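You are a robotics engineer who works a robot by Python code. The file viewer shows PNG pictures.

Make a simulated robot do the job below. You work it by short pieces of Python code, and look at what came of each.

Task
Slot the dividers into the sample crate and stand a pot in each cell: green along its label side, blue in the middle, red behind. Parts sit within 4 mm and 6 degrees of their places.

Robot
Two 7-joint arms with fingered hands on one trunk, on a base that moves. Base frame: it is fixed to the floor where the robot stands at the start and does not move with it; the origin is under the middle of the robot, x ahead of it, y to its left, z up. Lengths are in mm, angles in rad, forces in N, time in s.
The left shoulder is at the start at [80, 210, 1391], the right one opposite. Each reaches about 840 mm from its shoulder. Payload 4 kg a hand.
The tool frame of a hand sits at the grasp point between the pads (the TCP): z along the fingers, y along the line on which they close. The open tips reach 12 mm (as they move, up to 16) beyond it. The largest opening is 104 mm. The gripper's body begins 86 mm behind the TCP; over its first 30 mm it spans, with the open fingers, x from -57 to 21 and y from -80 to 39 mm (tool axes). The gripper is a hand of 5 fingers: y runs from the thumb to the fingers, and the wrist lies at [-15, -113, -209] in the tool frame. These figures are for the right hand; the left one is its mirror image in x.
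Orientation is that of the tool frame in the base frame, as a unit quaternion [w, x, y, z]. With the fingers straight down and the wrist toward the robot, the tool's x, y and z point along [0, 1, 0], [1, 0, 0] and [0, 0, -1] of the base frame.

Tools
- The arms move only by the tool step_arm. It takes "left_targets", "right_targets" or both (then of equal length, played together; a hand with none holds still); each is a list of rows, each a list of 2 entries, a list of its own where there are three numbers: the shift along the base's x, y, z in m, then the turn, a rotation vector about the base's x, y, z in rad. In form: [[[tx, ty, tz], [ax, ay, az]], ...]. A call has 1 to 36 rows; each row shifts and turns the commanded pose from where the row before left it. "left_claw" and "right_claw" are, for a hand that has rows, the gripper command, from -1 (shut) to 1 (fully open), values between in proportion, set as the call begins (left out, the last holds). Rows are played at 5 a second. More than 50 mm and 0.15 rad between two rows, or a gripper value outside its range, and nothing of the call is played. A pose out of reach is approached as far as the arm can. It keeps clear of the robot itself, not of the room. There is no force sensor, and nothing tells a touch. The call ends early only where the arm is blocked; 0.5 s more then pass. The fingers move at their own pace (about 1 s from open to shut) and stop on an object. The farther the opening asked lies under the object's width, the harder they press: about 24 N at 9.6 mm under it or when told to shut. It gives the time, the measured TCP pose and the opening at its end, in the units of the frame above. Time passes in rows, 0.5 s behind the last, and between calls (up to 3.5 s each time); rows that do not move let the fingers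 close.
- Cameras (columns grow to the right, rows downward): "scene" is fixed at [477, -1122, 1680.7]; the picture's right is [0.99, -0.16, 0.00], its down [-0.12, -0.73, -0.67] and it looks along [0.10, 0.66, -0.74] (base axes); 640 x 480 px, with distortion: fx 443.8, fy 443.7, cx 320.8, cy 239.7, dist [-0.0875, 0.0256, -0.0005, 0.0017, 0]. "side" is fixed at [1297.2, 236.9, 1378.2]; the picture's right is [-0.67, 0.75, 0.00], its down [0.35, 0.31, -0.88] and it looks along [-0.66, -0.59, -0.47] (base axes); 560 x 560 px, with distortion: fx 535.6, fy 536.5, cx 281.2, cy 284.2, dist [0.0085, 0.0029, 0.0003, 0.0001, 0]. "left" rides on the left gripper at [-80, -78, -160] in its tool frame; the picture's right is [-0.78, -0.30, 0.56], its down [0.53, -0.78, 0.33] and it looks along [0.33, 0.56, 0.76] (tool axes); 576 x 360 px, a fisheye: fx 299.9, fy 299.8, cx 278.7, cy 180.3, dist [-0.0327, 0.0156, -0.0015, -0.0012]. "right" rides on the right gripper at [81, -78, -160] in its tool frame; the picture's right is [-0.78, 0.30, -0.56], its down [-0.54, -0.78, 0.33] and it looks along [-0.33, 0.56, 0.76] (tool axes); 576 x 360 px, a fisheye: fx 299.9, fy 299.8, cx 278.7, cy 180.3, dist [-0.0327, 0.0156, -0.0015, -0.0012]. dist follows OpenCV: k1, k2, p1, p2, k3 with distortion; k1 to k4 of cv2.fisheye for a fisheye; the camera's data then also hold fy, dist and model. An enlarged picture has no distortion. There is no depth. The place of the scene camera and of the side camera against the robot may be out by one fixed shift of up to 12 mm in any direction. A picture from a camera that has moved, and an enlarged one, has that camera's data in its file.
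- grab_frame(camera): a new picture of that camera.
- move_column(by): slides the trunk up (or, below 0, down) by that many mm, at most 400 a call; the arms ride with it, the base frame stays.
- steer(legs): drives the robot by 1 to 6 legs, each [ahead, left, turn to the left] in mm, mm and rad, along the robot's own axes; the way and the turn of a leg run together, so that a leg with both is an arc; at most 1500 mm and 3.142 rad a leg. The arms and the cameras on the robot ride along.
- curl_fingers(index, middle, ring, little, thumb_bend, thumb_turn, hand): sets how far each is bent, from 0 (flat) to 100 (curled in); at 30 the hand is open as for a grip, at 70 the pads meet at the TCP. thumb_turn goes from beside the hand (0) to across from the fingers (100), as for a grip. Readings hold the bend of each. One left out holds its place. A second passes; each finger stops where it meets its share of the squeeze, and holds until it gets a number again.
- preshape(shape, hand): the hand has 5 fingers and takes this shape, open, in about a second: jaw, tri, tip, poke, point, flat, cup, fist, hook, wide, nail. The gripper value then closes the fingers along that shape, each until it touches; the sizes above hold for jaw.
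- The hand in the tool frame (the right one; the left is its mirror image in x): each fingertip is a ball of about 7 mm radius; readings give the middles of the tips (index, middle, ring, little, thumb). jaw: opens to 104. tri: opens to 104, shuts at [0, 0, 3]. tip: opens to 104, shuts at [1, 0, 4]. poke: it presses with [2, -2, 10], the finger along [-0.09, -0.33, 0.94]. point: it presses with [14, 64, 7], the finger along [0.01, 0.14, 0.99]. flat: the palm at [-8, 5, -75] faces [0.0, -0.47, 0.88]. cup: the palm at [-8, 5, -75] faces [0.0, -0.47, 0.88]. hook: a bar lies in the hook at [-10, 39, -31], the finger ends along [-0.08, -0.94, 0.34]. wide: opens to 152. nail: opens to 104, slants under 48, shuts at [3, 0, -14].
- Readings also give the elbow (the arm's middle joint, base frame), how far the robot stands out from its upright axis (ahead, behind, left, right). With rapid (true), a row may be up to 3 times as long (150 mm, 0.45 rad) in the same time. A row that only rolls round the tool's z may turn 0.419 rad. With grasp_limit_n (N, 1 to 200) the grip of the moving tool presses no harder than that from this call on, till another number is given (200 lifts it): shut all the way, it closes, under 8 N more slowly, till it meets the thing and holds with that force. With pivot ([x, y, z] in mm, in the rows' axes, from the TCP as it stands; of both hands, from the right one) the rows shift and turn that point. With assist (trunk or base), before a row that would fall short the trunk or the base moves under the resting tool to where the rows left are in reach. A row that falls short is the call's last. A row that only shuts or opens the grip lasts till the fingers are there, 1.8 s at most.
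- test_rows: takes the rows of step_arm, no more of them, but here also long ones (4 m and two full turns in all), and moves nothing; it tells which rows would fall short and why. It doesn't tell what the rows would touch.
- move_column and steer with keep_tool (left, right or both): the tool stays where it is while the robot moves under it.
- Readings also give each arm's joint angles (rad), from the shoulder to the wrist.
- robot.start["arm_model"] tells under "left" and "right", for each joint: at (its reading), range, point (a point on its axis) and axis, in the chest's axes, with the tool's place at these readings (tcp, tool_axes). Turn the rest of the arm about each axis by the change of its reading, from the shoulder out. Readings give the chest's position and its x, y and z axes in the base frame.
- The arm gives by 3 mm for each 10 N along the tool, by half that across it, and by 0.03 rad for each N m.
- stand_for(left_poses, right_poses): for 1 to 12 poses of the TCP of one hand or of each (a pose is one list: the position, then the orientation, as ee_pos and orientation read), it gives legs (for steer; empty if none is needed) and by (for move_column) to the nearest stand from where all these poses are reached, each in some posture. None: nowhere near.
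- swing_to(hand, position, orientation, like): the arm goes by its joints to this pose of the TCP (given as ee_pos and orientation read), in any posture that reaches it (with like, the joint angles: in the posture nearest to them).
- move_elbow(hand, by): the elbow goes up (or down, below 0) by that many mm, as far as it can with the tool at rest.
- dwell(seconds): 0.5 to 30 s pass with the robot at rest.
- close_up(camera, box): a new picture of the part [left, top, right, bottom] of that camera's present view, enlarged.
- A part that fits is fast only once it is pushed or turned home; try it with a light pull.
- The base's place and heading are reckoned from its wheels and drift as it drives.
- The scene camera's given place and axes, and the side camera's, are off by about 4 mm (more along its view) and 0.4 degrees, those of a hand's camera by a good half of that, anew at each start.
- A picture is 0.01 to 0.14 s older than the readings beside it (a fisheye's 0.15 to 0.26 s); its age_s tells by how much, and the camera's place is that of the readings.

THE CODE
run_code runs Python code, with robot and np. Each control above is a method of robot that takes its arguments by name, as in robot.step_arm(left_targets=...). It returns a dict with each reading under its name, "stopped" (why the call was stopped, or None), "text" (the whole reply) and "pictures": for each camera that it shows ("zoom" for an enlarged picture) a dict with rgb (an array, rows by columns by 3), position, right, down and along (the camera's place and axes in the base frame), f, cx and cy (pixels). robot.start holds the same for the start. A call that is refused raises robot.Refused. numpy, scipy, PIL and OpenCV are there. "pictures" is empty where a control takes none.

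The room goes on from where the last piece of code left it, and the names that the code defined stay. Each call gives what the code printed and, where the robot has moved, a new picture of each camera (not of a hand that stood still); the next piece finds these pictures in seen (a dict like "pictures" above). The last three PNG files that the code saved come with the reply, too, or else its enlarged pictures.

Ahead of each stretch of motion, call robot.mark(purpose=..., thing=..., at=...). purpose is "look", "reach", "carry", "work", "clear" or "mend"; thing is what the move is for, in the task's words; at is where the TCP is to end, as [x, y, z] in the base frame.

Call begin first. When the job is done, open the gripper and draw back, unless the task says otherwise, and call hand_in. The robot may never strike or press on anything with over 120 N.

Request:
begin()

```text
The code runs in /workdir/runs/start0.
clock: 0.0
left_ee_pos: [455.2, -90.6, 1153.4]
left_orientation: [-0.001, 0.707, 0.707, -0.001]
left_finger_gap: 103.6
left_shape: jaw
left_bend: [30.0, 30.0, 30.0, 30.0, 30.0, 97.0]
left_fingertips: [[-6.3, 59.0, 2.7], [11.0, 58.8, 4.2], [28.0, 59.9, 0.2], [43.1, 57.2, -19.1], [-0.5, -58.8, 1.9]]
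left_joint angles: [-0.885, 0.689, 0.07, 1.616, -0.513, -1.792, 0.572]
left_elbow: [188.5, 74.7, 1145.4]
right_ee_pos: [329.4, -383.2, 1140.3]
right_orientation: [-0.002, 0.707, 0.707, 0.001]
right_finger_gap: 103.3
right_shape: jaw
right_bend: [30.0, 30.0, 30.0, 30.0, 30.0, 97.0]
right_fingertips: [[6.3, 58.2, 2.7], [-10.5, 59.5, 4.4], [-28.1, 58.7, 0.1], [-42.8, 57.2, -19.0], [-0.2, -59.0, 1.9]]
right_joint angles: [0.963, 0.291, -0.017, 2.208, 0.576, -2.011, -0.565]
right_elbow: [118.7, -263.5, 1097.3]
trunk travel left (down, up): [-766.0, 74.0]
robot x, y, heading: [-1.0, 1.7, 0.003]
stands out: [530.0, 270.0, 299.0, 448.0]
chest position: [1.2, -1.9, 1392.3]
chest axes: [[1.0, 0.0, -0.0018], [0.0, 1.0, 0.0013], [0.0018, -0.0013, 1.0]]
at 0 s; pictures: scene, right, left, side
```

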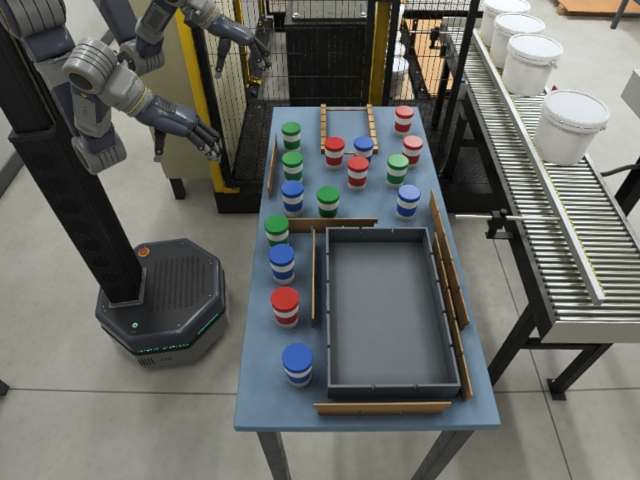

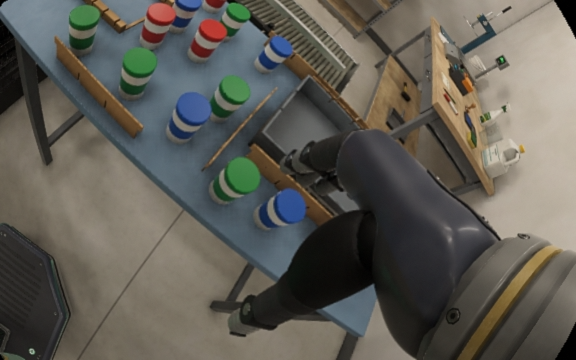

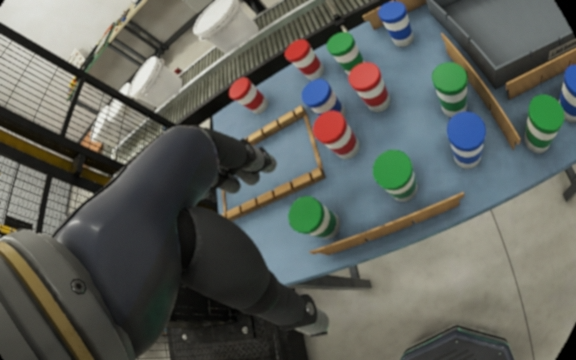

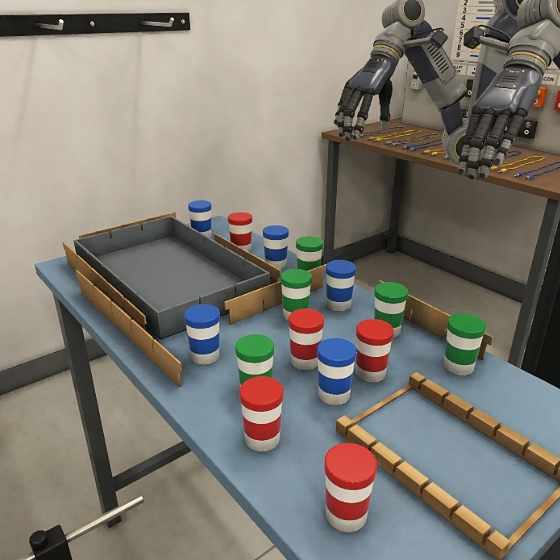

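```python
import json
print(robot.start.keys())
for k,v in robot.start.items():
    if k not in ('pictures','text'): print(k, v)
for c,p in robot.start['pictures'].items():
    print(c, {k:(v if k!='rgb' else v.shape) for k,v in p.items()})
r=robot.close_up(camera='scene', box=[230,200,510,440])
r=robot.close_up(camera='scene', box=[250,90,450,240])
r=robot.close_up(camera='side', box=[30,180,330,400])
```

```text
dict_keys(['stopped', 'text', 'clock', 'left_ee_pos', 'left_orientation', 'left_finger_gap', 'left_shape', 'left_bend', 'left_fingertips', 'left_joint angles', 'left_elbow', 'right_ee_pos', 'right_orientation', 'right_finger_gap', 'right_shape', 'right_bend', 'right_fingertips', 'right_joint angles', 'right_elbow', 'trunk travel left (down, up)', 'robot x, y, heading', 'stands out', 'chest position', 'chest axes', 'pictures', 'arm_model'])
stopped None
clock 0.0
left_ee_pos [455.2, -90.6, 1153.4]
left_orientation [-0.001, 0.707, 0.707, -0.001]
left_finger_gap 103.6
left_shape jaw
left_bend [30.0, 30.0, 30.0, 30.0, 30.0, 97.0]
left_fingertips [[-6.3, 59.0, 2.7], [11.0, 58.8, 4.2], [28.0, 59.9, 0.2], [43.1, 57.2, -19.1], [-0.5, -58.8, 1.9]]
left_joint angles [-0.885, 0.689, 0.07, 1.616, -0.513, -1.792, 0.572]
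left_elbow [188.5, 74.7, 1145.4]
right_ee_pos [329.4, -383.2, 1140.3]
right_orientation [-0.002, 0.707, 0.707, 0.001]
right_finger_gap 103.3
right_shape jaw
right_bend [30.0, 30.0, 30.0, 30.0, 30.0, 97.0]
right_fingertips [[6.3, 58.2, 2.7], [-10.5, 59.5, 4.4], [-28.1, 58.7, 0.1], [-42.8, 57.2, -19.0], [-0.2, -59.0, 1.9]]
right_joint angles [0.963, 0.291, -0.017, 2.208, 0.576, -2.011, -0.565]
right_elbow [118.7, -263.5, 1097.3]
trunk travel left (down, up) [-766.0, 74.0]
robot x, y, heading [-1.0, 1.7, 0.003]
stands out [530.0, 270.0, 299.0, 448.0]
chest position [1.2, -1.9, 1392.3]
chest axes [[1.0, 0.0, -0.0018], [0.0, 1.0, 0.0013], [0.0018, -0.0013, 1.0]]
arm_model {'left': {'at': [-0.88488, 0.69028, 0.06946, 1.61565, -0.514, -1.79193, 0.57299], 'range': [[-1.8675, 1.8675], [-1.15192, 2.16421], [-2.56563, 2.56563], [0.03491, 2.56563], [-2.86234, 2.86234], [-2.00713, 2.00713], [-3.00197, 3.00197]], 'point': [[77.3, 211.9, 70.0], [77.5, 211.8, 0.0], [113.9, 167.4, -69.3], [188.1, 74.7, -243.7], [229.5, 34.4, -164.5], [335.8, -73.2, -27.7], [378.1, -73.3, -83.5]], 'axis': [[-0.0018, 0.0013, 1.0], [-0.7738, -0.6334, -0.0006], [-0.4047, 0.4937, 0.7697], [-0.7382, -0.6732, 0.0437], [-0.5211, 0.5278, -0.6708], [-0.4321, -0.8409, -0.3259], [-0.6038, 0.0013, 0.7971]], 'slides': [False, False, False, False, False, False, False], 'tcp': [449.8, -88.6, -236.6], 'tool_axes': [[0.0, 1.0, -0.0017], [1.0, 0.0, 0.0025], [0.0025, -0.0017, -1.0]]}, 'right': {'at': [0.96429, 0.2913, -0.01728, 2.20697, 0.57631, -2.01062, -0.56584], 'range': [[-1.8675, 1.8675], [-1.15192, 2.16421], [-2.56563, 2.56563], [0.03491, 2.56563], [-2.86234, 2.86234], [-2.00713, 2.00713], [-3.00197, 3.00197]], 'point': [[77.3, -208.1, 70.5], [77.5, -208.2, 0.5], [92.4, -229.5, -85.6], [115.9, -263.8, -292.5], [140.4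, -297.2, -203.6], [212.1, -395.9, -40.1], [254.4, -396.0, -95.9]], 'axis': [[0.0018, -0.0013, -1.0], [-0.8216, -0.57, -0.0007], [0.1654, -0.2372, -0.9573], [-0.8121, -0.5835, 0.0042], [0.3518, -0.4838, 0.8014], [-0.4273, -0.8447, -0.3224], [0.6039, -0.0012, -0.7971]], 'slides': [False, False, False, False, False, False, False], 'tcp': [326.1, -381.2, -249.0], 'tool_axes': [[0.0, 1.0, -0.0016], [1.0, 0.0, 0.0026], [0.0026, -0.0016, -1.0]]}}
scene {'position': array([  477. , -1122. ,  1680.7]), 'right': array([ 0.9876, -0.1569,  0.    ]), 'down': array([-0.1167, -0.7346, -0.6684]), 'along': array([ 0.1049,  0.6601, -0.7438]), 'f': 443.8, 'cx': 320.8, 'cy': 239.7, 'fy': 443.7, 'dist': array([-0.0875,  0.0256, -0.0005,  0.0017,  0.    ]), 'model': 'radial', 'age_s': 0.094, 'rgb': (480, 640, 3)}
right {'position': array([ 252.6, -302. , 1300.3]), 'right': array([ 0.2954, -0.7777,  0.5549]), 'down': array([-0.7779, -0.533 , -0.3329]), 'along': array([ 0.5547, -0.3334, -0.7624]), 'f': 299.9, 'cx': 278.7, 'cy': 180.3, 'fy': 299.8, 'dist': array([-0.0327,  0.0156, -0.0015, -0.0012]), 'model': 'fisheye', 'age_s': 0.242, 'rgb': (360, 576, 3)}
left {'position': array([ 375.4, -172.7, 1312.5]), 'right': array([-0.2963, -0.775 , -0.5582]), 'down': array([-0.7774,  0.5352, -0.3305]), 'along': array([ 0.5549,  0.336 , -0.761 ]), 'f': 299.9, 'cx': 278.7, 'cy': 180.3, 'fy': 299.8, 'dist': array([-0.0327,  0.0156, -0.0015, -0.0012]), 'model': 'fisheye', 'age_s': 0.243, 'rgb': (360, 576, 3)}
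side {'position': array([1297.2,  236.9, 1378.2]), 'right': array([-0.6651,  0.7467,  0.    ]), 'down': array([ 0.352 ,  0.3135, -0.8819]), 'along': array([-0.6586, -0.5866, -0.4714]), 'f': 535.6, 'cx': 281.2, 'cy': 284.2, 'fy': 536.5, 'dist': array([0.0085, 0.0029, 0.0003, 0.0001, 0.    ]), 'model': 'radial', 'age_s': 0.072, 'rgb': (560, 560, 3)}
at 0 s; pictures: 002_zoom.png, 003_zoom.png, 004_zoom.png
```

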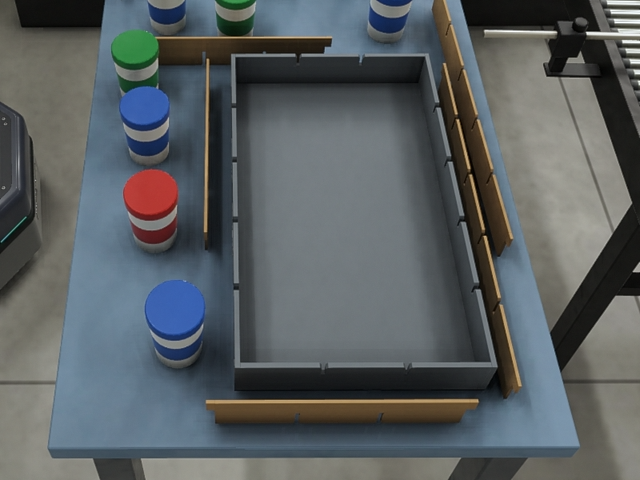

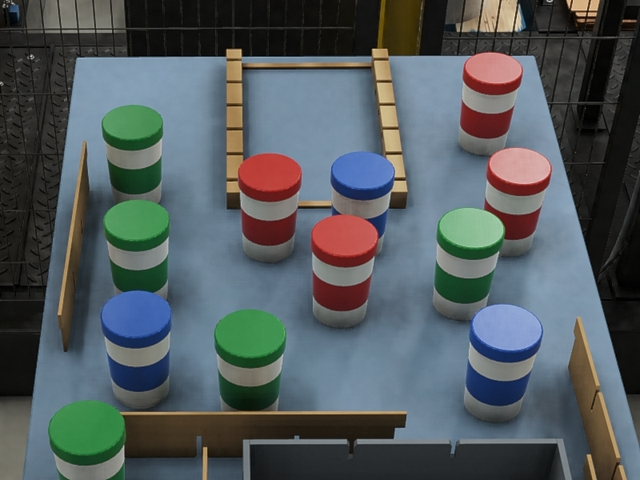

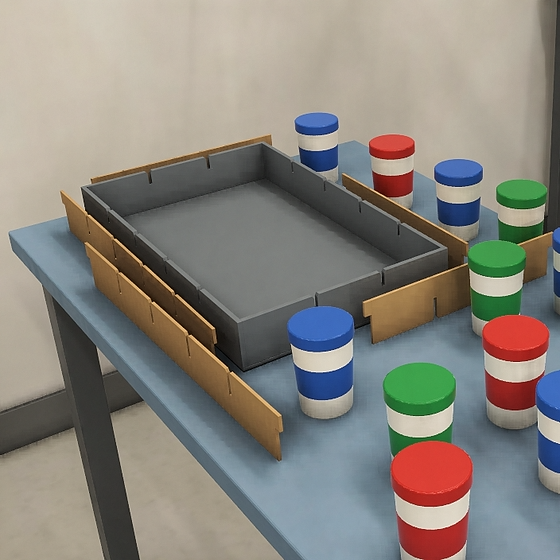

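```python
import os
print(os.getcwd(), os.listdir('.'))
z1=robot.close_up(camera='right', box=[220,70,400,240])
z2=robot.close_up(camera='left', box=[400,0,576,150])
z3=robot.close_up(camera='side', box=[50,210,200,390])
for z in (z1,z2,z3):
    print({k:(v if k!='rgb' else v.shape) for k,v in z['pictures']['zoom'].items()})
```

```text
/workdir/runs/start0 ['now.json', '.link', '.new', '.mark', '.shown', 'printed.txt', 'pics']
{'position': array([ 252.6, -302. , 1300.3]), 'right': array([ 0.2954, -0.7777,  0.5549]), 'down': array([-0.7779, -0.533 , -0.3329]), 'along': array([ 0.5547, -0.3334, -0.7624]), 'f': 867.6, 'cx': 181.2, 'cy': 373.8, 'age_s': 0.242, 'rgb': (576, 576, 3)}
{'position': array([ 375.4, -172.7, 1312.5]), 'right': array([-0.2963, -0.775 , -0.5582]), 'down': array([-0.7774,  0.5352, -0.3305]), 'along': array([ 0.5549,  0.336 , -0.761 ]), 'f': 282.8, 'cx': -30.8, 'cy': 606.4, 'age_s': 0.243, 'rgb': (576, 576, 3)}
{'position': array([1297.2,  236.9, 1378.2]), 'right': array([-0.6651,  0.7467,  0.    ]), 'down': array([ 0.352 ,  0.3135, -0.8819]), 'along': array([-0.6586, -0.5866, -0.4714]), 'f': 1670.0, 'cx': 766.2, 'cy': 230.7, 'age_s': 0.072, 'rgb': (560, 560, 3)}
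at 0 s; pictures: 005_zoom.png, 006_zoom.png, 007_zoom.png
```

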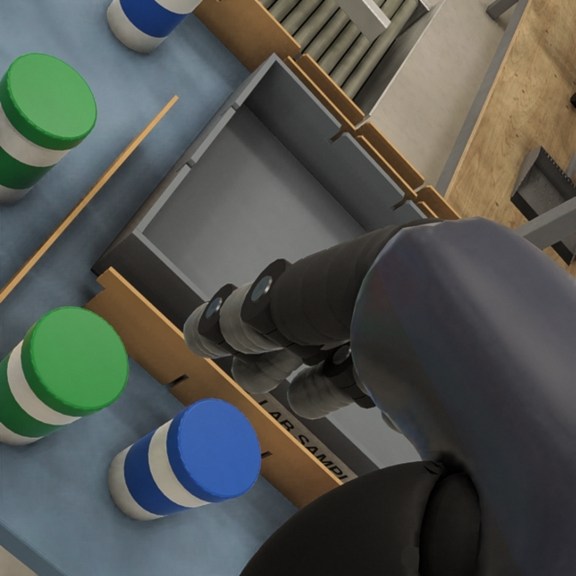

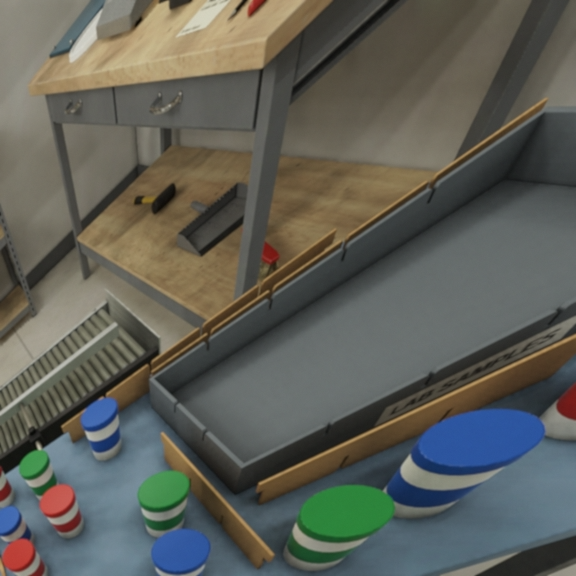

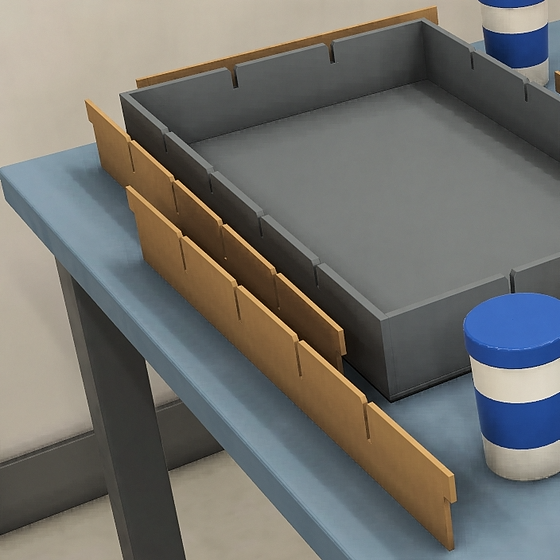

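```python
import cv2
from PIL import Image, ImageDraw
from scipy.spatial.transform import Rotation as Rot
from scipy.optimize import least_squares
np.set_printoptions(precision=2, suppress=True, linewidth=160)
def camR(p):
    R=np.array([p['right'],p['down'],p['along']],float)
    u,s,vt=np.linalg.svd(R); return u@vt
def proj(p,X):
    X=np.atleast_2d(np.array(X,float))
    c=(X-p['position'])@camR(p).T
    x=c[:,0]/c[:,2]; y=c[:,1]/c[:,2]
    m=p.get('model'); d=p.get('dist')
    if m=='radial':
        r2=x*x+y*y; k=1+d[0]*r2+d[1]*r2**2+d[4]*r2**3
        x,y=x*k+2*d[2]*x*y+d[3]*(r2+2*x*x), y*k+d[2]*(r2+2*y*y)+2*d[3]*x*y
    elif m=='fisheye':
        rr=np.hypot(c[:,0],c[:,1]); th=np.arctan2(rr,c[:,2])
        td=th*(1+d[0]*th**2+d[1]*th**4+d[2]*th**6+d[3]*th**8)
        x=c[:,0]/np.maximum(rr,1e-9)*td; y=c[:,1]/np.maximum(rr,1e-9)*td
    return np.stack([p['f']*x+p['cx'],p.get('fy',p['f'])*y+p['cy']],1)
def ray(p,uv):
    x=(uv[0]-p['cx'])/p['f']; y=(uv[1]-p['cy'])/p.get('fy',p['f'])
    m=p.get('model'); d=p.get('dist')
    if m=='radial':
        x0,y0=x,y
        for i in range(30):
            r2=x*x+y*y; k=1+d[0]*r2+d[1]*r2**2+d[4]*r2**3
            x,y=(x0-(2*d[2]*x*y+d[3]*(r2+2*x*x)))/k,(y0-(d[2]*(r2+2*y*y)+2*d[3]*x*y))/k
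        v=np.array([x,y,1])
    elif m=='fisheye':
        td=np.hypot(x,y); th=td
        for i in range(30):
            th=td/(1+d[0]*th**2+d[1]*th**4+d[2]*th**6+d[3]*th**8)
        v=np.array([x/max(td,1e-9)*np.sin(th),y/max(td,1e-9)*np.sin(th),np.cos(th)])
    else: v=np.array([x,y,1])
    v=camR(p).T@v
    return np.array(p['position'],float), v/np.linalg.norm(v)
def onz(p,uv,z):
    o,v=ray(p,uv); return o+v*(z-o[2])/v[2]
def tri(*obs):
    A=np.zeros((3,3)); b=np.zeros(3); rs=[]
    for p,uv in obs:
        o,v=ray(p,uv); M=np.eye(3)-np.outer(v,v); A+=M; b+=M@o; rs.append((o,M))
    X=np.linalg.solve(A,b)
    return X,[float(np.linalg.norm(M@(X-o))) for o,M in rs]
def zoom(cam,box):
    return robot.close_up(camera=cam,box=[int(b) for b in box])['pictures']['zoom']
def save(p,name,scale=1):
    im=Image.fromarray(p['rgb'] if isinstance(p,dict) else p)
    if scale!=1: im=im.resize((int(im.width*scale),int(im.height*scale)),Image.LANCZOS)
    im.save(name)
S0=robot.start['pictures']
zs1=zoom('scene',[305,205,412,285])
zs2=zoom('scene',[300,345,407,425])
zs3=zoom('scene',[385,345,492,425])
```

```text
at 0 s; pictures: 008_zoom.png, 009_zoom.png, 010_zoom.png
```

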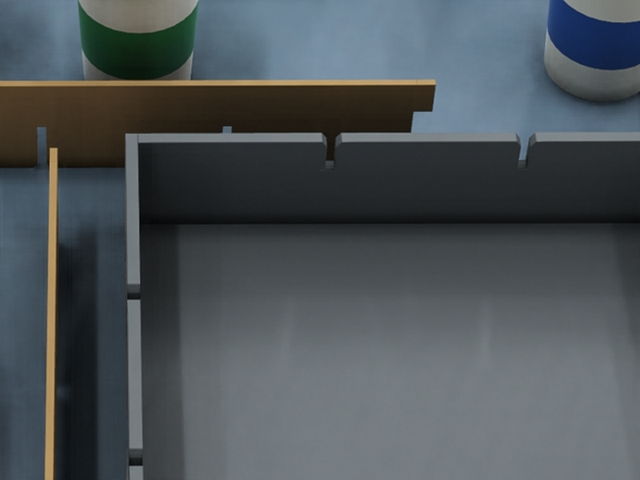

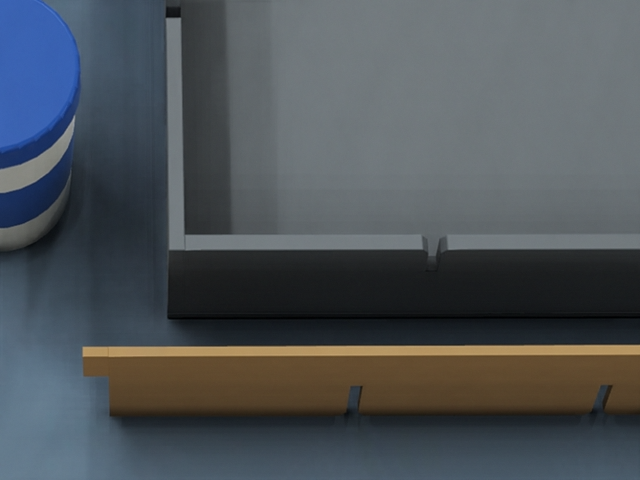

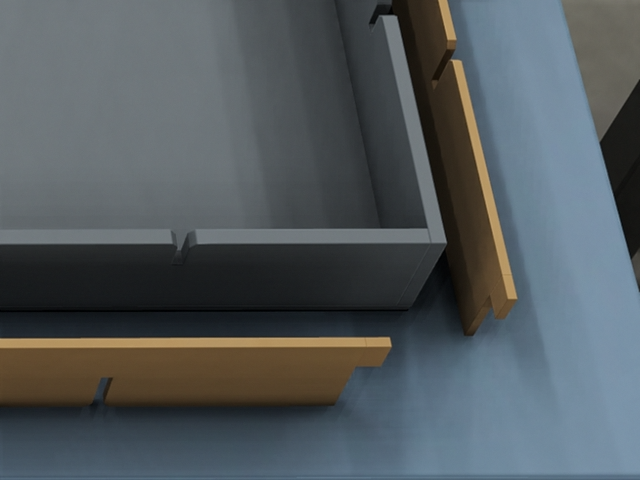

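```python
zs4=zoom('scene',[380,180,487,260])
zd1=zoom('side',[120,270,214,364])
zd2=zoom('side',[55,205,149,299])
```

```text
at 0 s; pictures: 011_zoom.png, 012_zoom.png, 013_zoom.png
```

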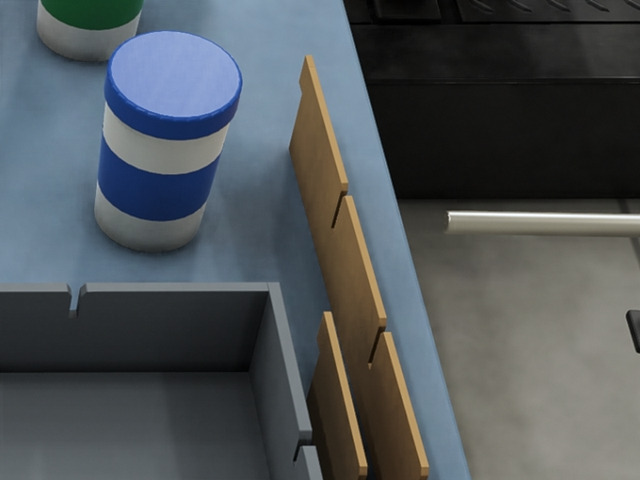

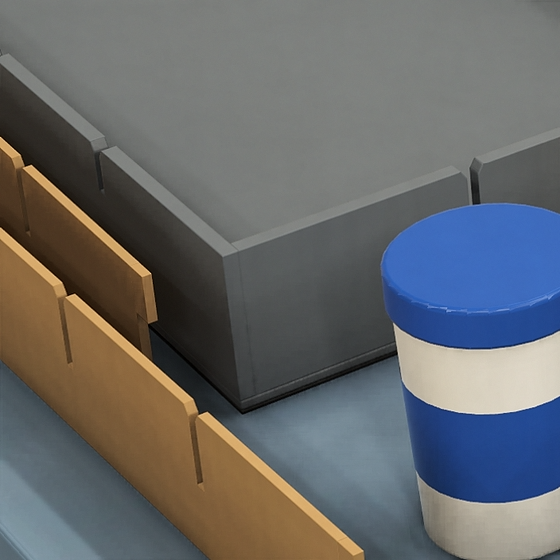

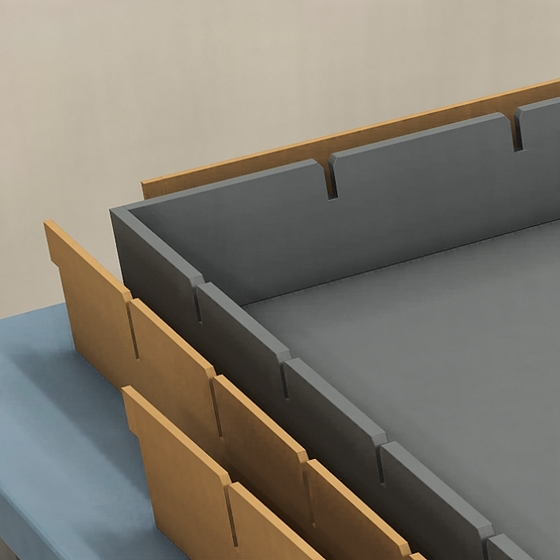

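```python
zd3=zoom('side',[140,190,234,284])
zd4=zoom('side',[210,235,304,329])
zd5=zoom('side',[370,265,504,399])
```

```text
at 0 s; pictures: 014_zoom.png, 015_zoom.png, 016_zoom.png
```

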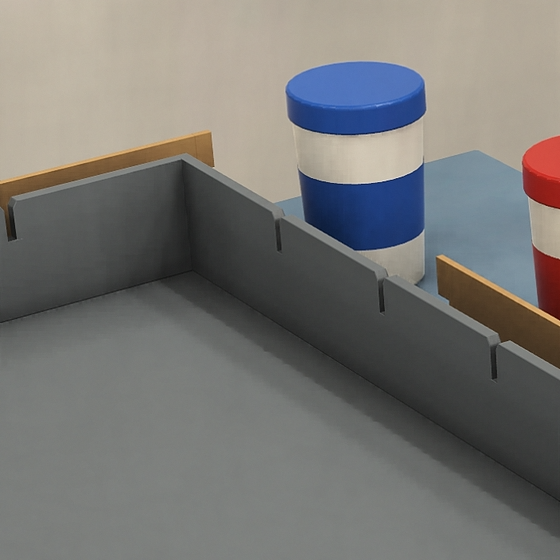

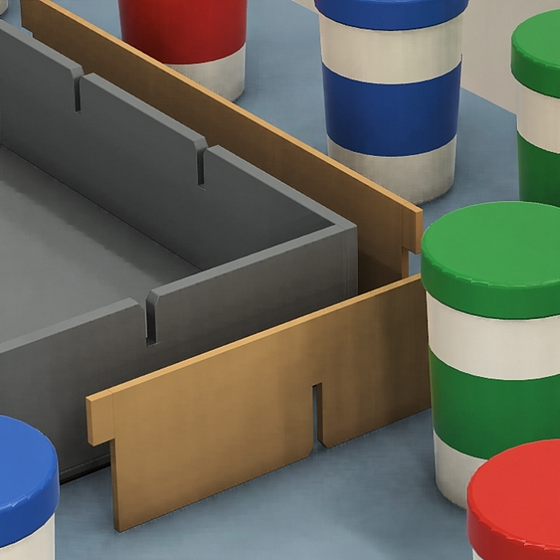

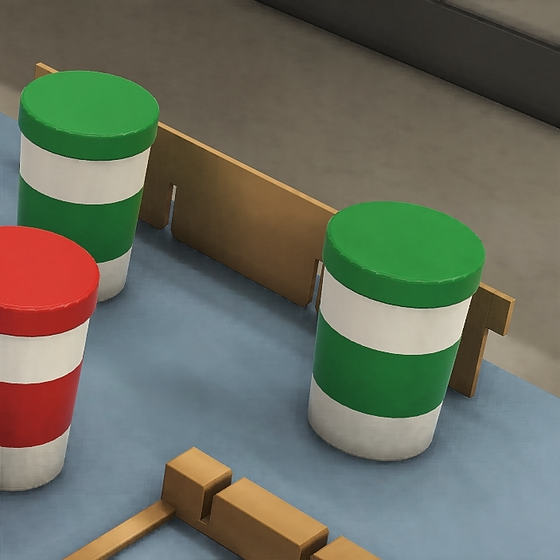

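```python
pairs={
'near-left(x-,y+) outer top':((zs1,(125.5,134)),(zd4,(357,225))),
'far-left(x+,y+) outer top':((zs4,(279,282.5)),(zd1,(223,256))),
'far-right outer top':((zs3,(446,243)),(zd2,(109,208.5))),
'near-right outer top':((zs2,(169,250)),(zd3,(187,153.5))),
'S right end top (x+)':((zs3,(392,347)),(zd2,(141,181))),
'S right end top (x-)':((zs2,(83,357)),(zd3,(208,130))),
'S left-of-crate x+ end':((zs1,(436,80)),(zd4,(91,401))),
'L1 y- end':((zs3,(518,299)),(zd2,(44,222))),
'L1 y+ end':((zs4,(332,312)),(zd1,(142,277))),
'S near y+ end':((zs1,(58,148.5)),(zd4,(415,212))),
}
for k,v in pairs.items():
    X,e=tri(*v); print(k,X,np.round(e,1))
```

```text
near-left(x-,y+) outer top [ 608.67 -400.02  904.71] [4.9 4.9]
far-left(x+,y+) outer top [ 850.47 -436.81  905.94] [4.6 4.6]
far-right outer top [ 785.51 -831.47  904.9 ] [2.3 2.3]
near-right outer top [ 544.43 -793.7   903.55] [2.4 2.4]
S right end top (x+) [ 758.34 -858.63  899.73] [2. 2.]
S right end top (x-) [ 513.1  -820.55  898.46] [2.2 2.2]
S left-of-crate x+ end [ 741.68 -385.21  900.47] [5. 5.]
L1 y- end [ 802.82 -850.18  899.62] [1.8 1.8]
L1 y+ end [ 868.73 -451.51  901.08] [4.3 4.3]
S near y+ end [ 581.18 -399.06  899.62] [5. 5.]
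at 0 s; pictures: none, as the robot has not moved
```

```python
zp1=zoom('scene',[255,100,362,180])
zp2=zoom('scene',[335,95,442,175])
zp3=zoom('scene',[250,165,357,245])
```

```text
at 0 s; pictures: 017_zoom.png, 018_zoom.png, 019_zoom.png
```

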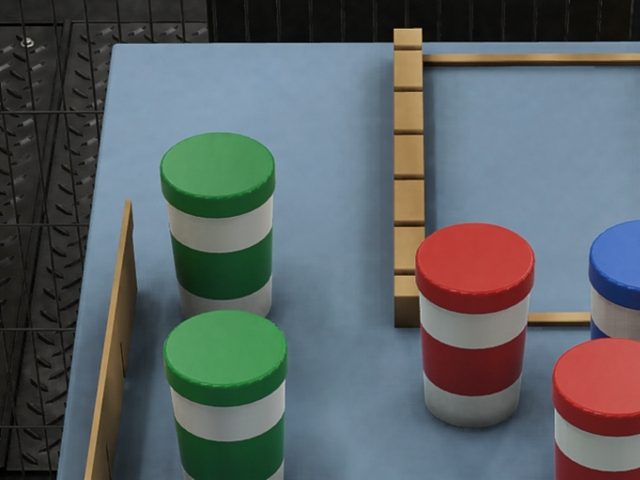

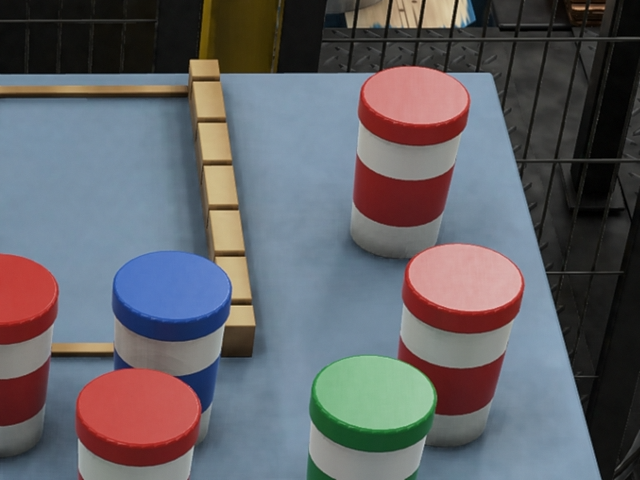

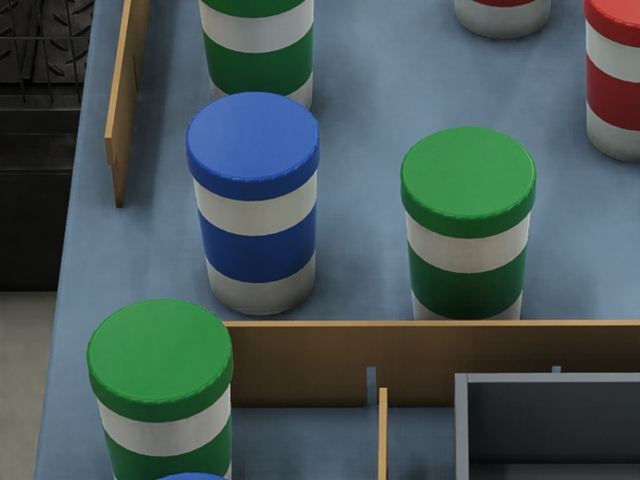

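```python
zp4=zoom('scene',[240,235,373,335])
zh1=zoom('side',[320,50,414,144])
zh2=zoom('scene',[130,80,237,180])
```

```text
at 0 s; pictures: 020_zoom.png, 021_zoom.png, 022_zoom.png
```

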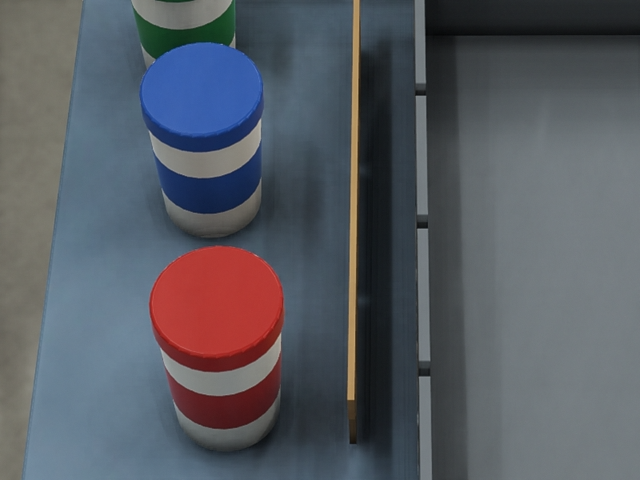

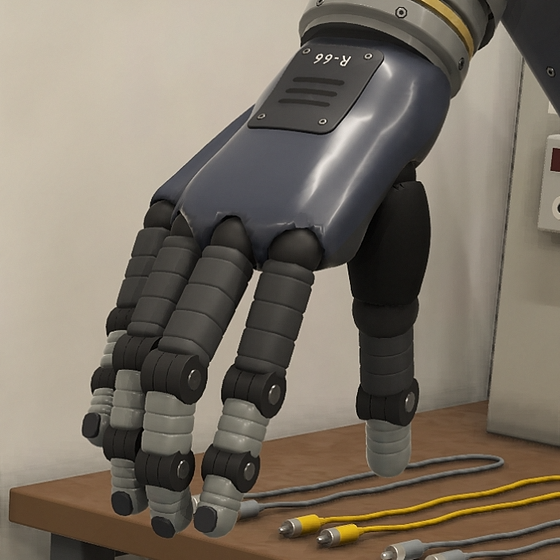

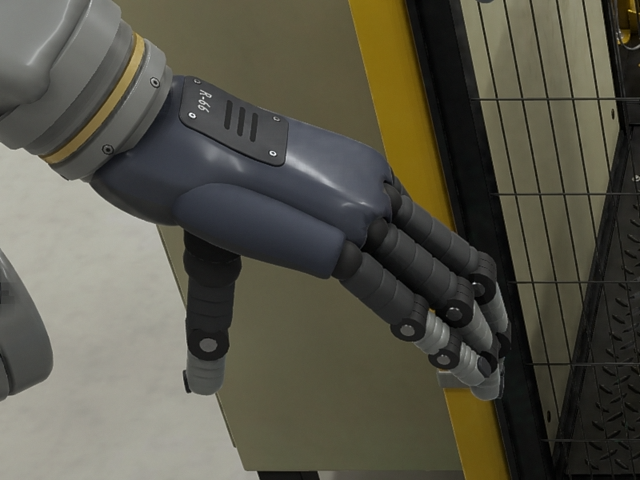

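```python
sc=S0['scene']; sd=S0['side']
print('pot G far-left', tri((zp1,(218,165)),(zd5,(406,240))))
print('pot G 2', tri((zp1,(226,347)),(zd5,(90,103))))
print('pot B left of crate', tri((zs4,(174,74)),(zd1,(485,256))))
print('pot G5', tri((zp3,(469,171)),(zd4,(503,247))))
print('crate bottom', tri((zs2,(168,318)),(zd3,(192,272))))
zt=843
for n,uv in dict(a=(273,107),b=(419,107),c=(500,425),d=(235,427)).items():
    print(n,onz(sc,uv,zt))
print('table corner',tri((zp1,(113,44)),(S0['left'],(266,287))))
print(tri((zd3,(477,150)),(sc,(235,426))))
print(tri((sd,(35,264)),(sc,(500,424))))
print('div bottom', tri((zs1,(411,165)),(zd4,(118,532))), onz(zd4,(118,532),845))
# vertical dims in side cam
def zat(p,uv,xy):
    o,v=ray(p,uv); t=((np.array(xy)-o[:2])@v[:2])/(v[:2]@v[:2]); return o+t*v
P=onz(zd4,(91,401),900.0); print(P, zat(zd4,(92,446),P[:2]))
P=onz(zd4,(114,398),900.0); print(P, zat(zd4,(119,532),P[:2]))
P=onz(zd1,(223,256),905); print(P, zat(zd1,(241,404),P[:2]),zat(zd1,(243,413),P[:2]))
```

```text
pot G far-left (array([569.18, -15.75, 934.96]), [6.735049791736862, 6.735049791736848])
pot G 2 (array([ 556.57, -159.67,  935.03]), [6.225698603565737, 6.225698603565622])
pot B left of crate (array([ 830.99, -340.99,  936.61]), [5.8995045930209375, 5.89950459302084])
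pot G5 (array([ 629.96, -316.58,  934.91]), [7.324525286867775, 7.324525286867648])
crate bottom (array([ 545.78, -794.68,  850.86]), [3.7212151717409143, 3.721215171741051])
a [527.37 266.73 843.  ]
b [1034.93  187.8   843.  ]
c [ 854.07 -894.7   843.  ]
d [ 362.93 -817.68  843.  ]
table corner (array([509.  ,  77.43, 947.63]), [15.578224869395717, 15.578224869395843])
(array([ 364.77, -818.42,  847.81]), [1.33628697818035, 1.3362869781803606])
(array([ 853.79, -895.61,  849.87]), [2.121396414605604, 2.12139641460551])
div bottom (array([ 734.85, -385.18,  850.54]), [4.107304499933605, 4.107304499933815]) [ 733.32 -392.82  845.  ]
[ 746.55 -386.95  900.  ] [ 746.9  -387.26  884.38]
[ 740.74 -383.13  900.  ] [ 741.21 -383.55  852.65]
[ 853.76 -440.19  905.  ] [ 853.95 -440.32  854.4 ] [ 853.75 -440.18  851.2 ]
at 0 s; pictures: none, as the robot has not moved
```

```python
lib=r'''
import numpy as np, cv2
from scipy.spatial.transform import Rotation as Rot
from scipy.optimize import least_squares
from scipy.ndimage import map_coordinates, gaussian_filter
def rv(v): return Rot.from_rotvec(v).as_matrix()
def Rz(a):
    c,s=np.cos(a),np.sin(a); return np.array([[c,-s,0],[s,c,0],[0,0,1.]])
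def q2R(q): return Rot.from_quat([q[1],q[2],q[3],q[0]]).as_matrix()
def R2q(R):
    q=Rot.from_matrix(R).as_quat(); return [float(q[3]),float(q[0]),float(q[1]),float(q[2])]
# plate: local x along, y through, z up (0 at top)
def plate_edges(poly,t):
    poly=np.array(poly,float); n=len(poly); nx=np.roll(poly,-1,0); E=[]
    for s in (-1,1):
        y=np.full(n,s*t/2)
        E.append(np.stack([np.c_[poly[:,0],y,poly[:,1]],np.c_[nx[:,0],y,nx[:,1]]],1))
    E.append(np.stack([np.c_[poly[:,0],np.full(n,-t/2),poly[:,1]],np.c_[poly[:,0],np.full(n,t/2),poly[:,1]]],1))
    return np.concatenate(E)
def notch(x,w,c,d,z0=0,sg=-1):
    return [(x-w/2-c,z0),(x-w/2,z0+sg*c),(x-w/2,z0+sg*d),(x+w/2,z0+sg*d),(x+w/2,z0+sg*c),(x+w/2+c,z0)]
def div_geom(P,long):
    k='L' if long else 'S'
    L,Bd,H,eh,t=P[k+'len']/2,P[k+'body']/2,P['dH'],P['deh'],P['dt']
    w,c,d=P['dsw'],P['dsc'],P[k+'sd']
    xs=[(i-1.5)*P['pb'] for i in range(4)] if long else [(i-.5)*P['pa'] for i in range(2)]
    poly=[(-L,0)]
    if long:
        for x in xs: poly+=notch(x,w,c,d)
    poly+=[(L,0),(L,-eh),(Bd,-eh),(Bd,-H)]
    if not long:
        for x in xs[::-1]: poly+=notch(x,w,c,d,-H,1)[::-1]
    poly+=[(-Bd,-H),(-Bd,-eh),(-L,-eh)]
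    B=[((-L,-t/2,-eh),(-Bd+1,t/2,0)),((Bd-1,-t/2,-eh),(L,t/2,0))]
    cuts=[-Bd]+[v for x in xs for v in (x-w/2,x+w/2)]+[Bd]
    for i in range(0,len(cuts),2): B.append(((cuts[i],-t/2,-H),(cuts[i+1],t/2,0)))
    B.append(((-Bd,-t/2,-H),(Bd,t/2,-d)) if long else ((-Bd,-t/2,-H+d),(Bd,t/2,0)))
    return plate_edges(poly,t),np.array(B,float)
def crate_geom(P):
    A,Bb,t,H,F=P['cA']/2,P['cB']/2,P['ct'],P['cH'],P['cF']
    w,c,d=P['nw'],P['nc'],P['nd']; E=[];B=[]
    for axis in (0,1):
        half,off=(Bb,A) if axis==0 else (A,Bb)
        xs=[(i-1.5)*P['pb'] for i in range(4)] if axis==0 else [(i-.5)*P['pa'] for i in range(2)]
        for s in (-1,1):
            f=(lambda x,y,z:(s*y,x,z)) if axis==0 else (lambda x,y,z:(x,s*y,z))
            for y,h in ((off,half),(off-t,half-t)):
                pl=[(-h,0)]
                for x in xs: pl+=notch(x,w,c,d)
                pl+=[(h,0)]
                for a,b in zip(pl[:-1],pl[1:]): E.append((f(a[0],y,a[1]),f(b[0],y,b[1])))
            for x in xs:
                for a in notch(x,w,c,d): E.append((f(a[0],off,a[1]),f(a[0],off-t,a[1])))
            E.append((f(-half+t,off-t,-F),f(half-t,off-t,-F)))
            if axis==0:
                for s2 in (-1,1):
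                    E.append((f(s2*half,off,0),f(s2*half,off,-F)))
                    E.append((f(s2*(half-t),off-t,0),f(s2*(half-t),off-t,-F)))
            cuts=[-half]+[v for x in xs for v in (x-w/2,x+w/2)]+[half]
            bx=[(f(cuts[i],off-t,-H),f(cuts[i+1],off,0)) for i in range(0,len(cuts),2)]+[(f(-half,off-t,-H),f(half,off,-d))]
            for a,b in bx: B.append((np.minimum(a,b),np.maximum(a,b)))
    B.append(((-A,-Bb,-H),(A,Bb,-F)))
    return np.array(E,float),np.array(B,float)
def pose(P,n):
    if n=='crate': return Rz(P['crate.yaw']),np.array([P['crate.x'],P['crate.y'],P['zt']+P['cH']])
    if n[0] in 'LS':
        R=Rz(P[n+'.yaw'])@rv([0,P.get(n+'.pit',0),0])@rv([P.get(n+'.rol',0),0,0])
        return R,np.array([P[n+'.x'],P[n+'.y'],P['zt']+P['dH']+P.get(n+'.z',0)])
    return rv([P.get(n+'.rx',0),P.get(n+'.ry',0),0]),np.array([P[n+'.x'],P[n+'.y'],P['zt']+P['pH']+P.get(n+'.z',0)])
def geom(P,n):
    return crate_geom(P) if n=='crate' else div_geom(P,n[0]=='L')
def ispot(n): return n[0] in 'GBR'
def potr(P,z): return P['pr1']+(P['pr0']-P['pr1'])*(-z-P['plh'])/(P['pH']-P['plh'])
def pot_pts(P,kind,par,camloc):
    # kind 0..3 circles (par=angle), 4/5 lid silhouette, 6/7 body silhouette (par=0..1)
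    zs=np.array([0,-P['plh'],-P['pz1'],-P['pz2']]); rs=np.array([P['prt'],P['prl'],potr(P,zs[2])+P['pbo'],potr(P,zs[3])+P['pbo']])
    k=np.minimum(kind,3); z=zs[k].copy(); r=rs[k].copy(); a=par.copy()
    m=(kind==4)|(kind==5); z[m]=-P['plh']*(0.25+0.6*par[m]); r[m]=P['prl']
    m2=kind>=6; z[m2]=-(P['plh']+6+(P['pH']-P['plh']-10)*par[m2]); r[m2]=potr(P,z[m2])
    m=kind>=4
    D=np.hypot(camloc[0],camloc[1]); az=np.arctan2(camloc[1],camloc[0])
    sl=(P['pr1']-P['pr0'])/(P['pH']-P['plh'])
    re=r+np.where(m2,sl*(camloc[2]-z),0)
    a[m]=(az+np.where(kind%2==0,1,-1)*np.arccos(np.clip(re/max(D,1e-6),-1,1)))[m]
    X=np.c_[r*np.cos(a),r*np.sin(a),z]
    T=np.c_[-np.sin(a),np.cos(a),0*a]
    T[m]=np.c_[np.cos(a)*sl*m2,np.sin(a)*sl*m2,np.ones(len(a))][m]
    return X,T
def blocked(P,objs,o,X,skip=None):
    bl=np.zeros(len(X),bool)
    for n in objs:
        R,t=pose(P,n); ol=(o-t)@R; Xl=(X-t)@R; d=Xl-ol
        if ispot(n):
            if n==skip: continue
            for r,z0,z1 in ((P['prl']+.7,-P['plh'],0.5),(P['pr1']+.5,-45,0),((P['pr0']+P['pr1'])/2+.5,-P['pH'],0)):
                a=d[:,0]**2+d[:,1]**2+1e-9; b=d[:,:2]@ol[:2]; c=ol[:2]@ol[:2]-r*r; q=b*b-a*c
                s=np.sqrt(np.maximum(q,0)); t0=(-b-s)/a; t1=(-b+s)/a
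                ta=(z0-ol[2])/d[:,2]; tb=(z1-ol[2])/d[:,2]
                lo=np.maximum(np.maximum(t0,np.minimum(ta,tb)),0); hi=np.minimum(np.minimum(t1,np.maximum(ta,tb)),1)
                bl|=(q>0)&(lo<hi)
        else:
            B=geom(P,n)[1]; g=-0.12 if n==skip else 0.3
            d=np.where(np.abs(d)<1e-9,1e-9,d)
            ta=(B[:,0]-g-ol)[None]/d[:,None]; tb=(B[:,1]+g-ol)[None]/d[:,None]
            lo=np.maximum(np.minimum(ta,tb).max(2),0); hi=np.minimum(np.maximum(ta,tb).min(2),1)
            bl|=(lo<hi).any(1)
    return bl
'''
open('lib1.py','w').write(lib); exec(lib)
def g3(P,k): return np.array([P.get(k+c,0.) for c in 'xyz'])
def baseT(P,st):
    if st==0: return np.eye(3),np.zeros(3)
    k='st%d.'%st
    return Rz(P.get(k+'yaw',0))@rv([P.get(k+'rx',0),P.get(k+'ry',0),0]),g3(P,k+'t')
def camW(P,im):
    # corrected camera in the world frame
    p=im['p']; c=im['cam']; R=camR(p); o=np.array(p['position'],float)
    o=o+R.T@g3(P,c+'.t'); R=rv(g3(P,c+'.r')).T@R
    if c in('left','right'):
        k=im['shot']; o=o+g3(P,k+'.t'); R=R@rv(g3(P,k+'.r')).T
        Rb,tb=baseT(P,im.get('st',0)); piv=np.array([700,-500,900.])
        o=Rb@(o-piv)+piv+tb; R=R@Rb.T
    q={k:p[k] for k in ('f','cx','cy','fy','dist','model') if k in p}
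    q.update(position=o,right=R[0],down=R[1],along=R[2]); return q
def mkim(p,cam,shot='s0',st=0,mask=None):
    g=gaussian_filter(p['rgb'].astype(np.float32),(0.8,0.8,0))
    return dict(p=p,cam=cam,shot=shot,st=st,g=g,mask=mask)
def objpts(P,n,smp,o,cache=None):
    R,t=pose(P,n)
    if ispot(n):
        X,T=pot_pts(P,smp[0],smp[1],(o-t)@R)
    else:
        key='crate' if n=='crate' else n[0]
        if cache is not None and key in cache: E=cache[key]
        else:
            E=geom(P,n)[0]
            if cache is not None: cache[key]=E
        E=E[smp[0]]; T=E[:,1]-E[:,0]; X=E[:,0]+T*smp[1][:,None]; T=T/np.linalg.norm(T,axis=1)[:,None]
    return X@R.T+t,T@R.T
def samples(P,n,step=5):
    if ispot(n):
        k=np.r_[np.repeat([0,1,2,3],40),np.repeat([4,5],3),np.repeat([6,7],8)]
        par=np.r_[np.tile(np.arange(40)*np.pi/20,4),np.tile([0,.5,1],2),np.tile(np.linspace(0,1,8),2)]
        return k,par
    E=geom(P,n)[0]; L=np.linalg.norm(E[:,1]-E[:,0],axis=1); k=[];par=[]
    for i,l in enumerate(L):
        if l<3.6: continue
        m=1 if l<7 else int(np.clip(l/2.5,2,8)) if l<56 else int(l/step/1.5)
        k+=[i]*m; par+=list((np.arange(m)+1)/(m+1))
    return np.array(k),np.array(par)
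def visible(P,n,im,objs,step=5):
    c=camW(P,im); smp=samples(P,n,step); X,T=objpts(P,n,smp,c['position'])
    uv=proj(c,X); h,w=im['g'].shape[:2]
    ok=(uv[:,0]>6)&(uv[:,0]<w-7)&(uv[:,1]>6)&(uv[:,1]<h-7)&((X-c['position'])@c['along']>20)
    if not ok.any(): return None
    if ispot(n):
        R,t=pose(P,n); Xl=(X-t)@R; ol=(c['position']-t)@R; d=ol-Xl
        rad=Xl[:,:2]/np.linalg.norm(Xl[:,:2],axis=1)[:,None]
        fac=(rad*d[:,:2]).sum(1)/np.linalg.norm(d[:,:2],axis=1)
        # under the lid's overhang?
        s=(-P['plh']-Xl[:,2])/d[:,2]; hid=np.linalg.norm(Xl[:,:2]+d[:,:2]*s[:,None],axis=1)<P['prl']+1
        k=smp[0]
        ok&=np.where(k==0,fac<-0.2,np.where(k<4,fac>0.3,True))&~(hid&((k==2)|(k==3)|(k>=6)))
    idx=np.where(ok)[0]
    if len(idx)==0: return None
    idx=idx[~blocked(P,objs,c['position'],X[idx],skip=n)]
    if im['mask'] is not None and len(idx):
        idx=idx[~im['mask'][uv[idx,1].astype(int),uv[idx,0].astype(int)]]
    if len(idx)==0: return None
    t2=proj(c,X[idx]+T[idx])-uv[idx]; l=np.linalg.norm(t2,axis=1); t2/=l[:,None]+1e-9
    sc_=c['f']/np.linalg.norm(X[idx]-c['position'],axis=1)
    g=l>0.25*sc_
    return (smp[0][idx][g],smp[1][idx][g]),uv[idx][g],t2[g],sc_[g]
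def measure(P,n,im,objs,rmm,thr=2.0):
    v=visible(P,n,im,objs)
    if v is None or len(v[1])==0: return None
    smp,uv,t2,sc_=v; nn=np.c_[-t2[:,1],t2[:,0]]
    rng=np.maximum(rmm*sc_,1.5); Rm=int(np.ceil(rng.max()))+2
    s=np.arange(-Rm,Rm+.01,0.5); prof=0
    for a in (-1.5,0,1.5):
        pts=uv[:,None]+nn[:,None]*s[None,:,None]+t2[:,None]*a
        prof=prof+np.stack([map_coordinates(im['g'][...,ch],[pts[...,1],pts[...,0]],order=1,mode='nearest') for ch in range(3)],-1)/3
    G=np.linalg.norm(prof[:,2:]-prof[:,:-2],axis=2); s=s[1:-1]
    pk=np.zeros_like(G,bool); pk[:,1:-1]=(G[:,1:-1]>=G[:,:-2])&(G[:,1:-1]>G[:,2:])
    pk&=(np.abs(s)[None]<=rng[:,None])&(G>thr*1.7)
    score=np.where(pk,np.sqrt(G)*np.exp(-(s[None]/rng[:,None])**2*1.5),0)
    j=score.argmax(1); ok=score.max(1)>0; i=np.arange(len(j)); j=np.clip(j,1,len(s)-2)
    a,b,c=G[i,j-1],G[i,j],G[i,j+1]; off=s[j]+0.5*0.5*(a-c)/np.minimum(a-2*b+c,-1e-6)
    if not ok.any(): return None
    w=np.clip(b/15,0.35,1)
    return dict(n=n,im=im,smp=(smp[0][ok],smp[1][ok]),m=(uv+nn*off[:,None])[ok],nn=nn[ok],w=w[ok],sc=sc_[ok])
def resid(P,M):
    cache={};cams={};out=[]
    for m in M:
        k=id(m['im'])
        if k not in cams: cams[k]=camW(P,m['im'])
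        c=cams[k]; X,_=objpts(P,m['n'],m['smp'],c['position'],cache)
        out.append(((proj(c,X)-m['m'])*m['nn']).sum(1)*m['w'])
    return np.concatenate(out) if out else np.zeros(0)
def solve(P,M,free,pri={},extra=None,iters=4,sig=0.7):
    P=dict(P)
    for k in free: P.setdefault(k,0.)
    ang=lambda k:any(k.endswith(e) for e in('yaw','pit','rol','.rx','.ry','.rz'))
    def dep(k,m):
        h=k.split('.')[0]
        if '.' not in k: return True
        return h==m['n'] or h==m['im']['cam'] or (m['im']['cam'] in('left','right') and (h==m['im']['shot'] or h=='st%d'%m['im']['st']))
    offs=np.cumsum([0]+[len(m['w']) for m in M])
    for it in range(iters):
        r=resid(P,M)/sig; e=extra(P) if extra else np.zeros(0)
        J=np.zeros((len(r),len(free))); Je=np.zeros((len(e),len(free)))
        for i,k in enumerate(free):
            h=1e-5 if ang(k) else 1e-2; Q=dict(P); Q[k]+=h
            ids=[j for j,m in enumerate(M) if dep(k,m)]
            if ids:
                rows=np.concatenate([np.arange(offs[j],offs[j+1]) for j in ids])
                J[rows,i]=(resid(Q,[M[j] for j in ids])/sig-r[rows])/h
            if extra: Je[:,i]=(extra(Q)-e)/h
        w=1/(1+(r/1.2)**2)*0.3
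        H=J.T@(J*w[:,None])+Je.T@Je; g=J.T@(w*r)+Je.T@e
        for i,k in enumerate(free):
            mu,s=pri.get(k,(P[k],0.05 if ang(k) else 10.))
            H[i,i]+=1/s**2; g[i]+=(P[k]-mu)/s**2
        d=-np.linalg.solve(H,g)
        for i,k in enumerate(free): P[k]+=d[i]
    return P,dict(zip(free,np.sqrt(np.diag(np.linalg.inv(H)))))
def fit(P,ims,names,objs,free,pri={},rs=(3,2,1.2,0.8),extra=None,verbose=True):
    for rmm in rs:
        M=[m for im in ims for n in names for m in [measure(P,n,im,im.get('objs',objs),rmm)] if m is not None and n in im.get('use',names)]
        P,sd_=solve(P,M,free,pri,extra)
    r=resid(P,M)
    if verbose: print('pts',len(r),'median px',round(float(np.median(np.abs(r))),2),'in1px',round(float((np.abs(r)<1).mean()),2))
    return P,sd_,M
def overlay(P,im,names,objs,name,scale=1.5):
    I=cv2.resize(im['p']['rgb'],None,fx=scale,fy=scale,interpolation=cv2.INTER_CUBIC)
    for n in names:
        v=visible(P,n,im,objs,step=3)
        if v is None: continue
        for u in v[1]: cv2.circle(I,tuple(int(round(x*16)) for x in (u+.5)*scale-.5),16,(255,0,255) if n=='crate' else (0,255,255) if not ispot(n) else (255,255,0),-1,cv2.LINE_AA,4)
    if name: Image.fromarray(I).save(name)
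    return I
print('ok')
```

```text
ok
at 0 s; pictures: none, as the robot has not moved
```

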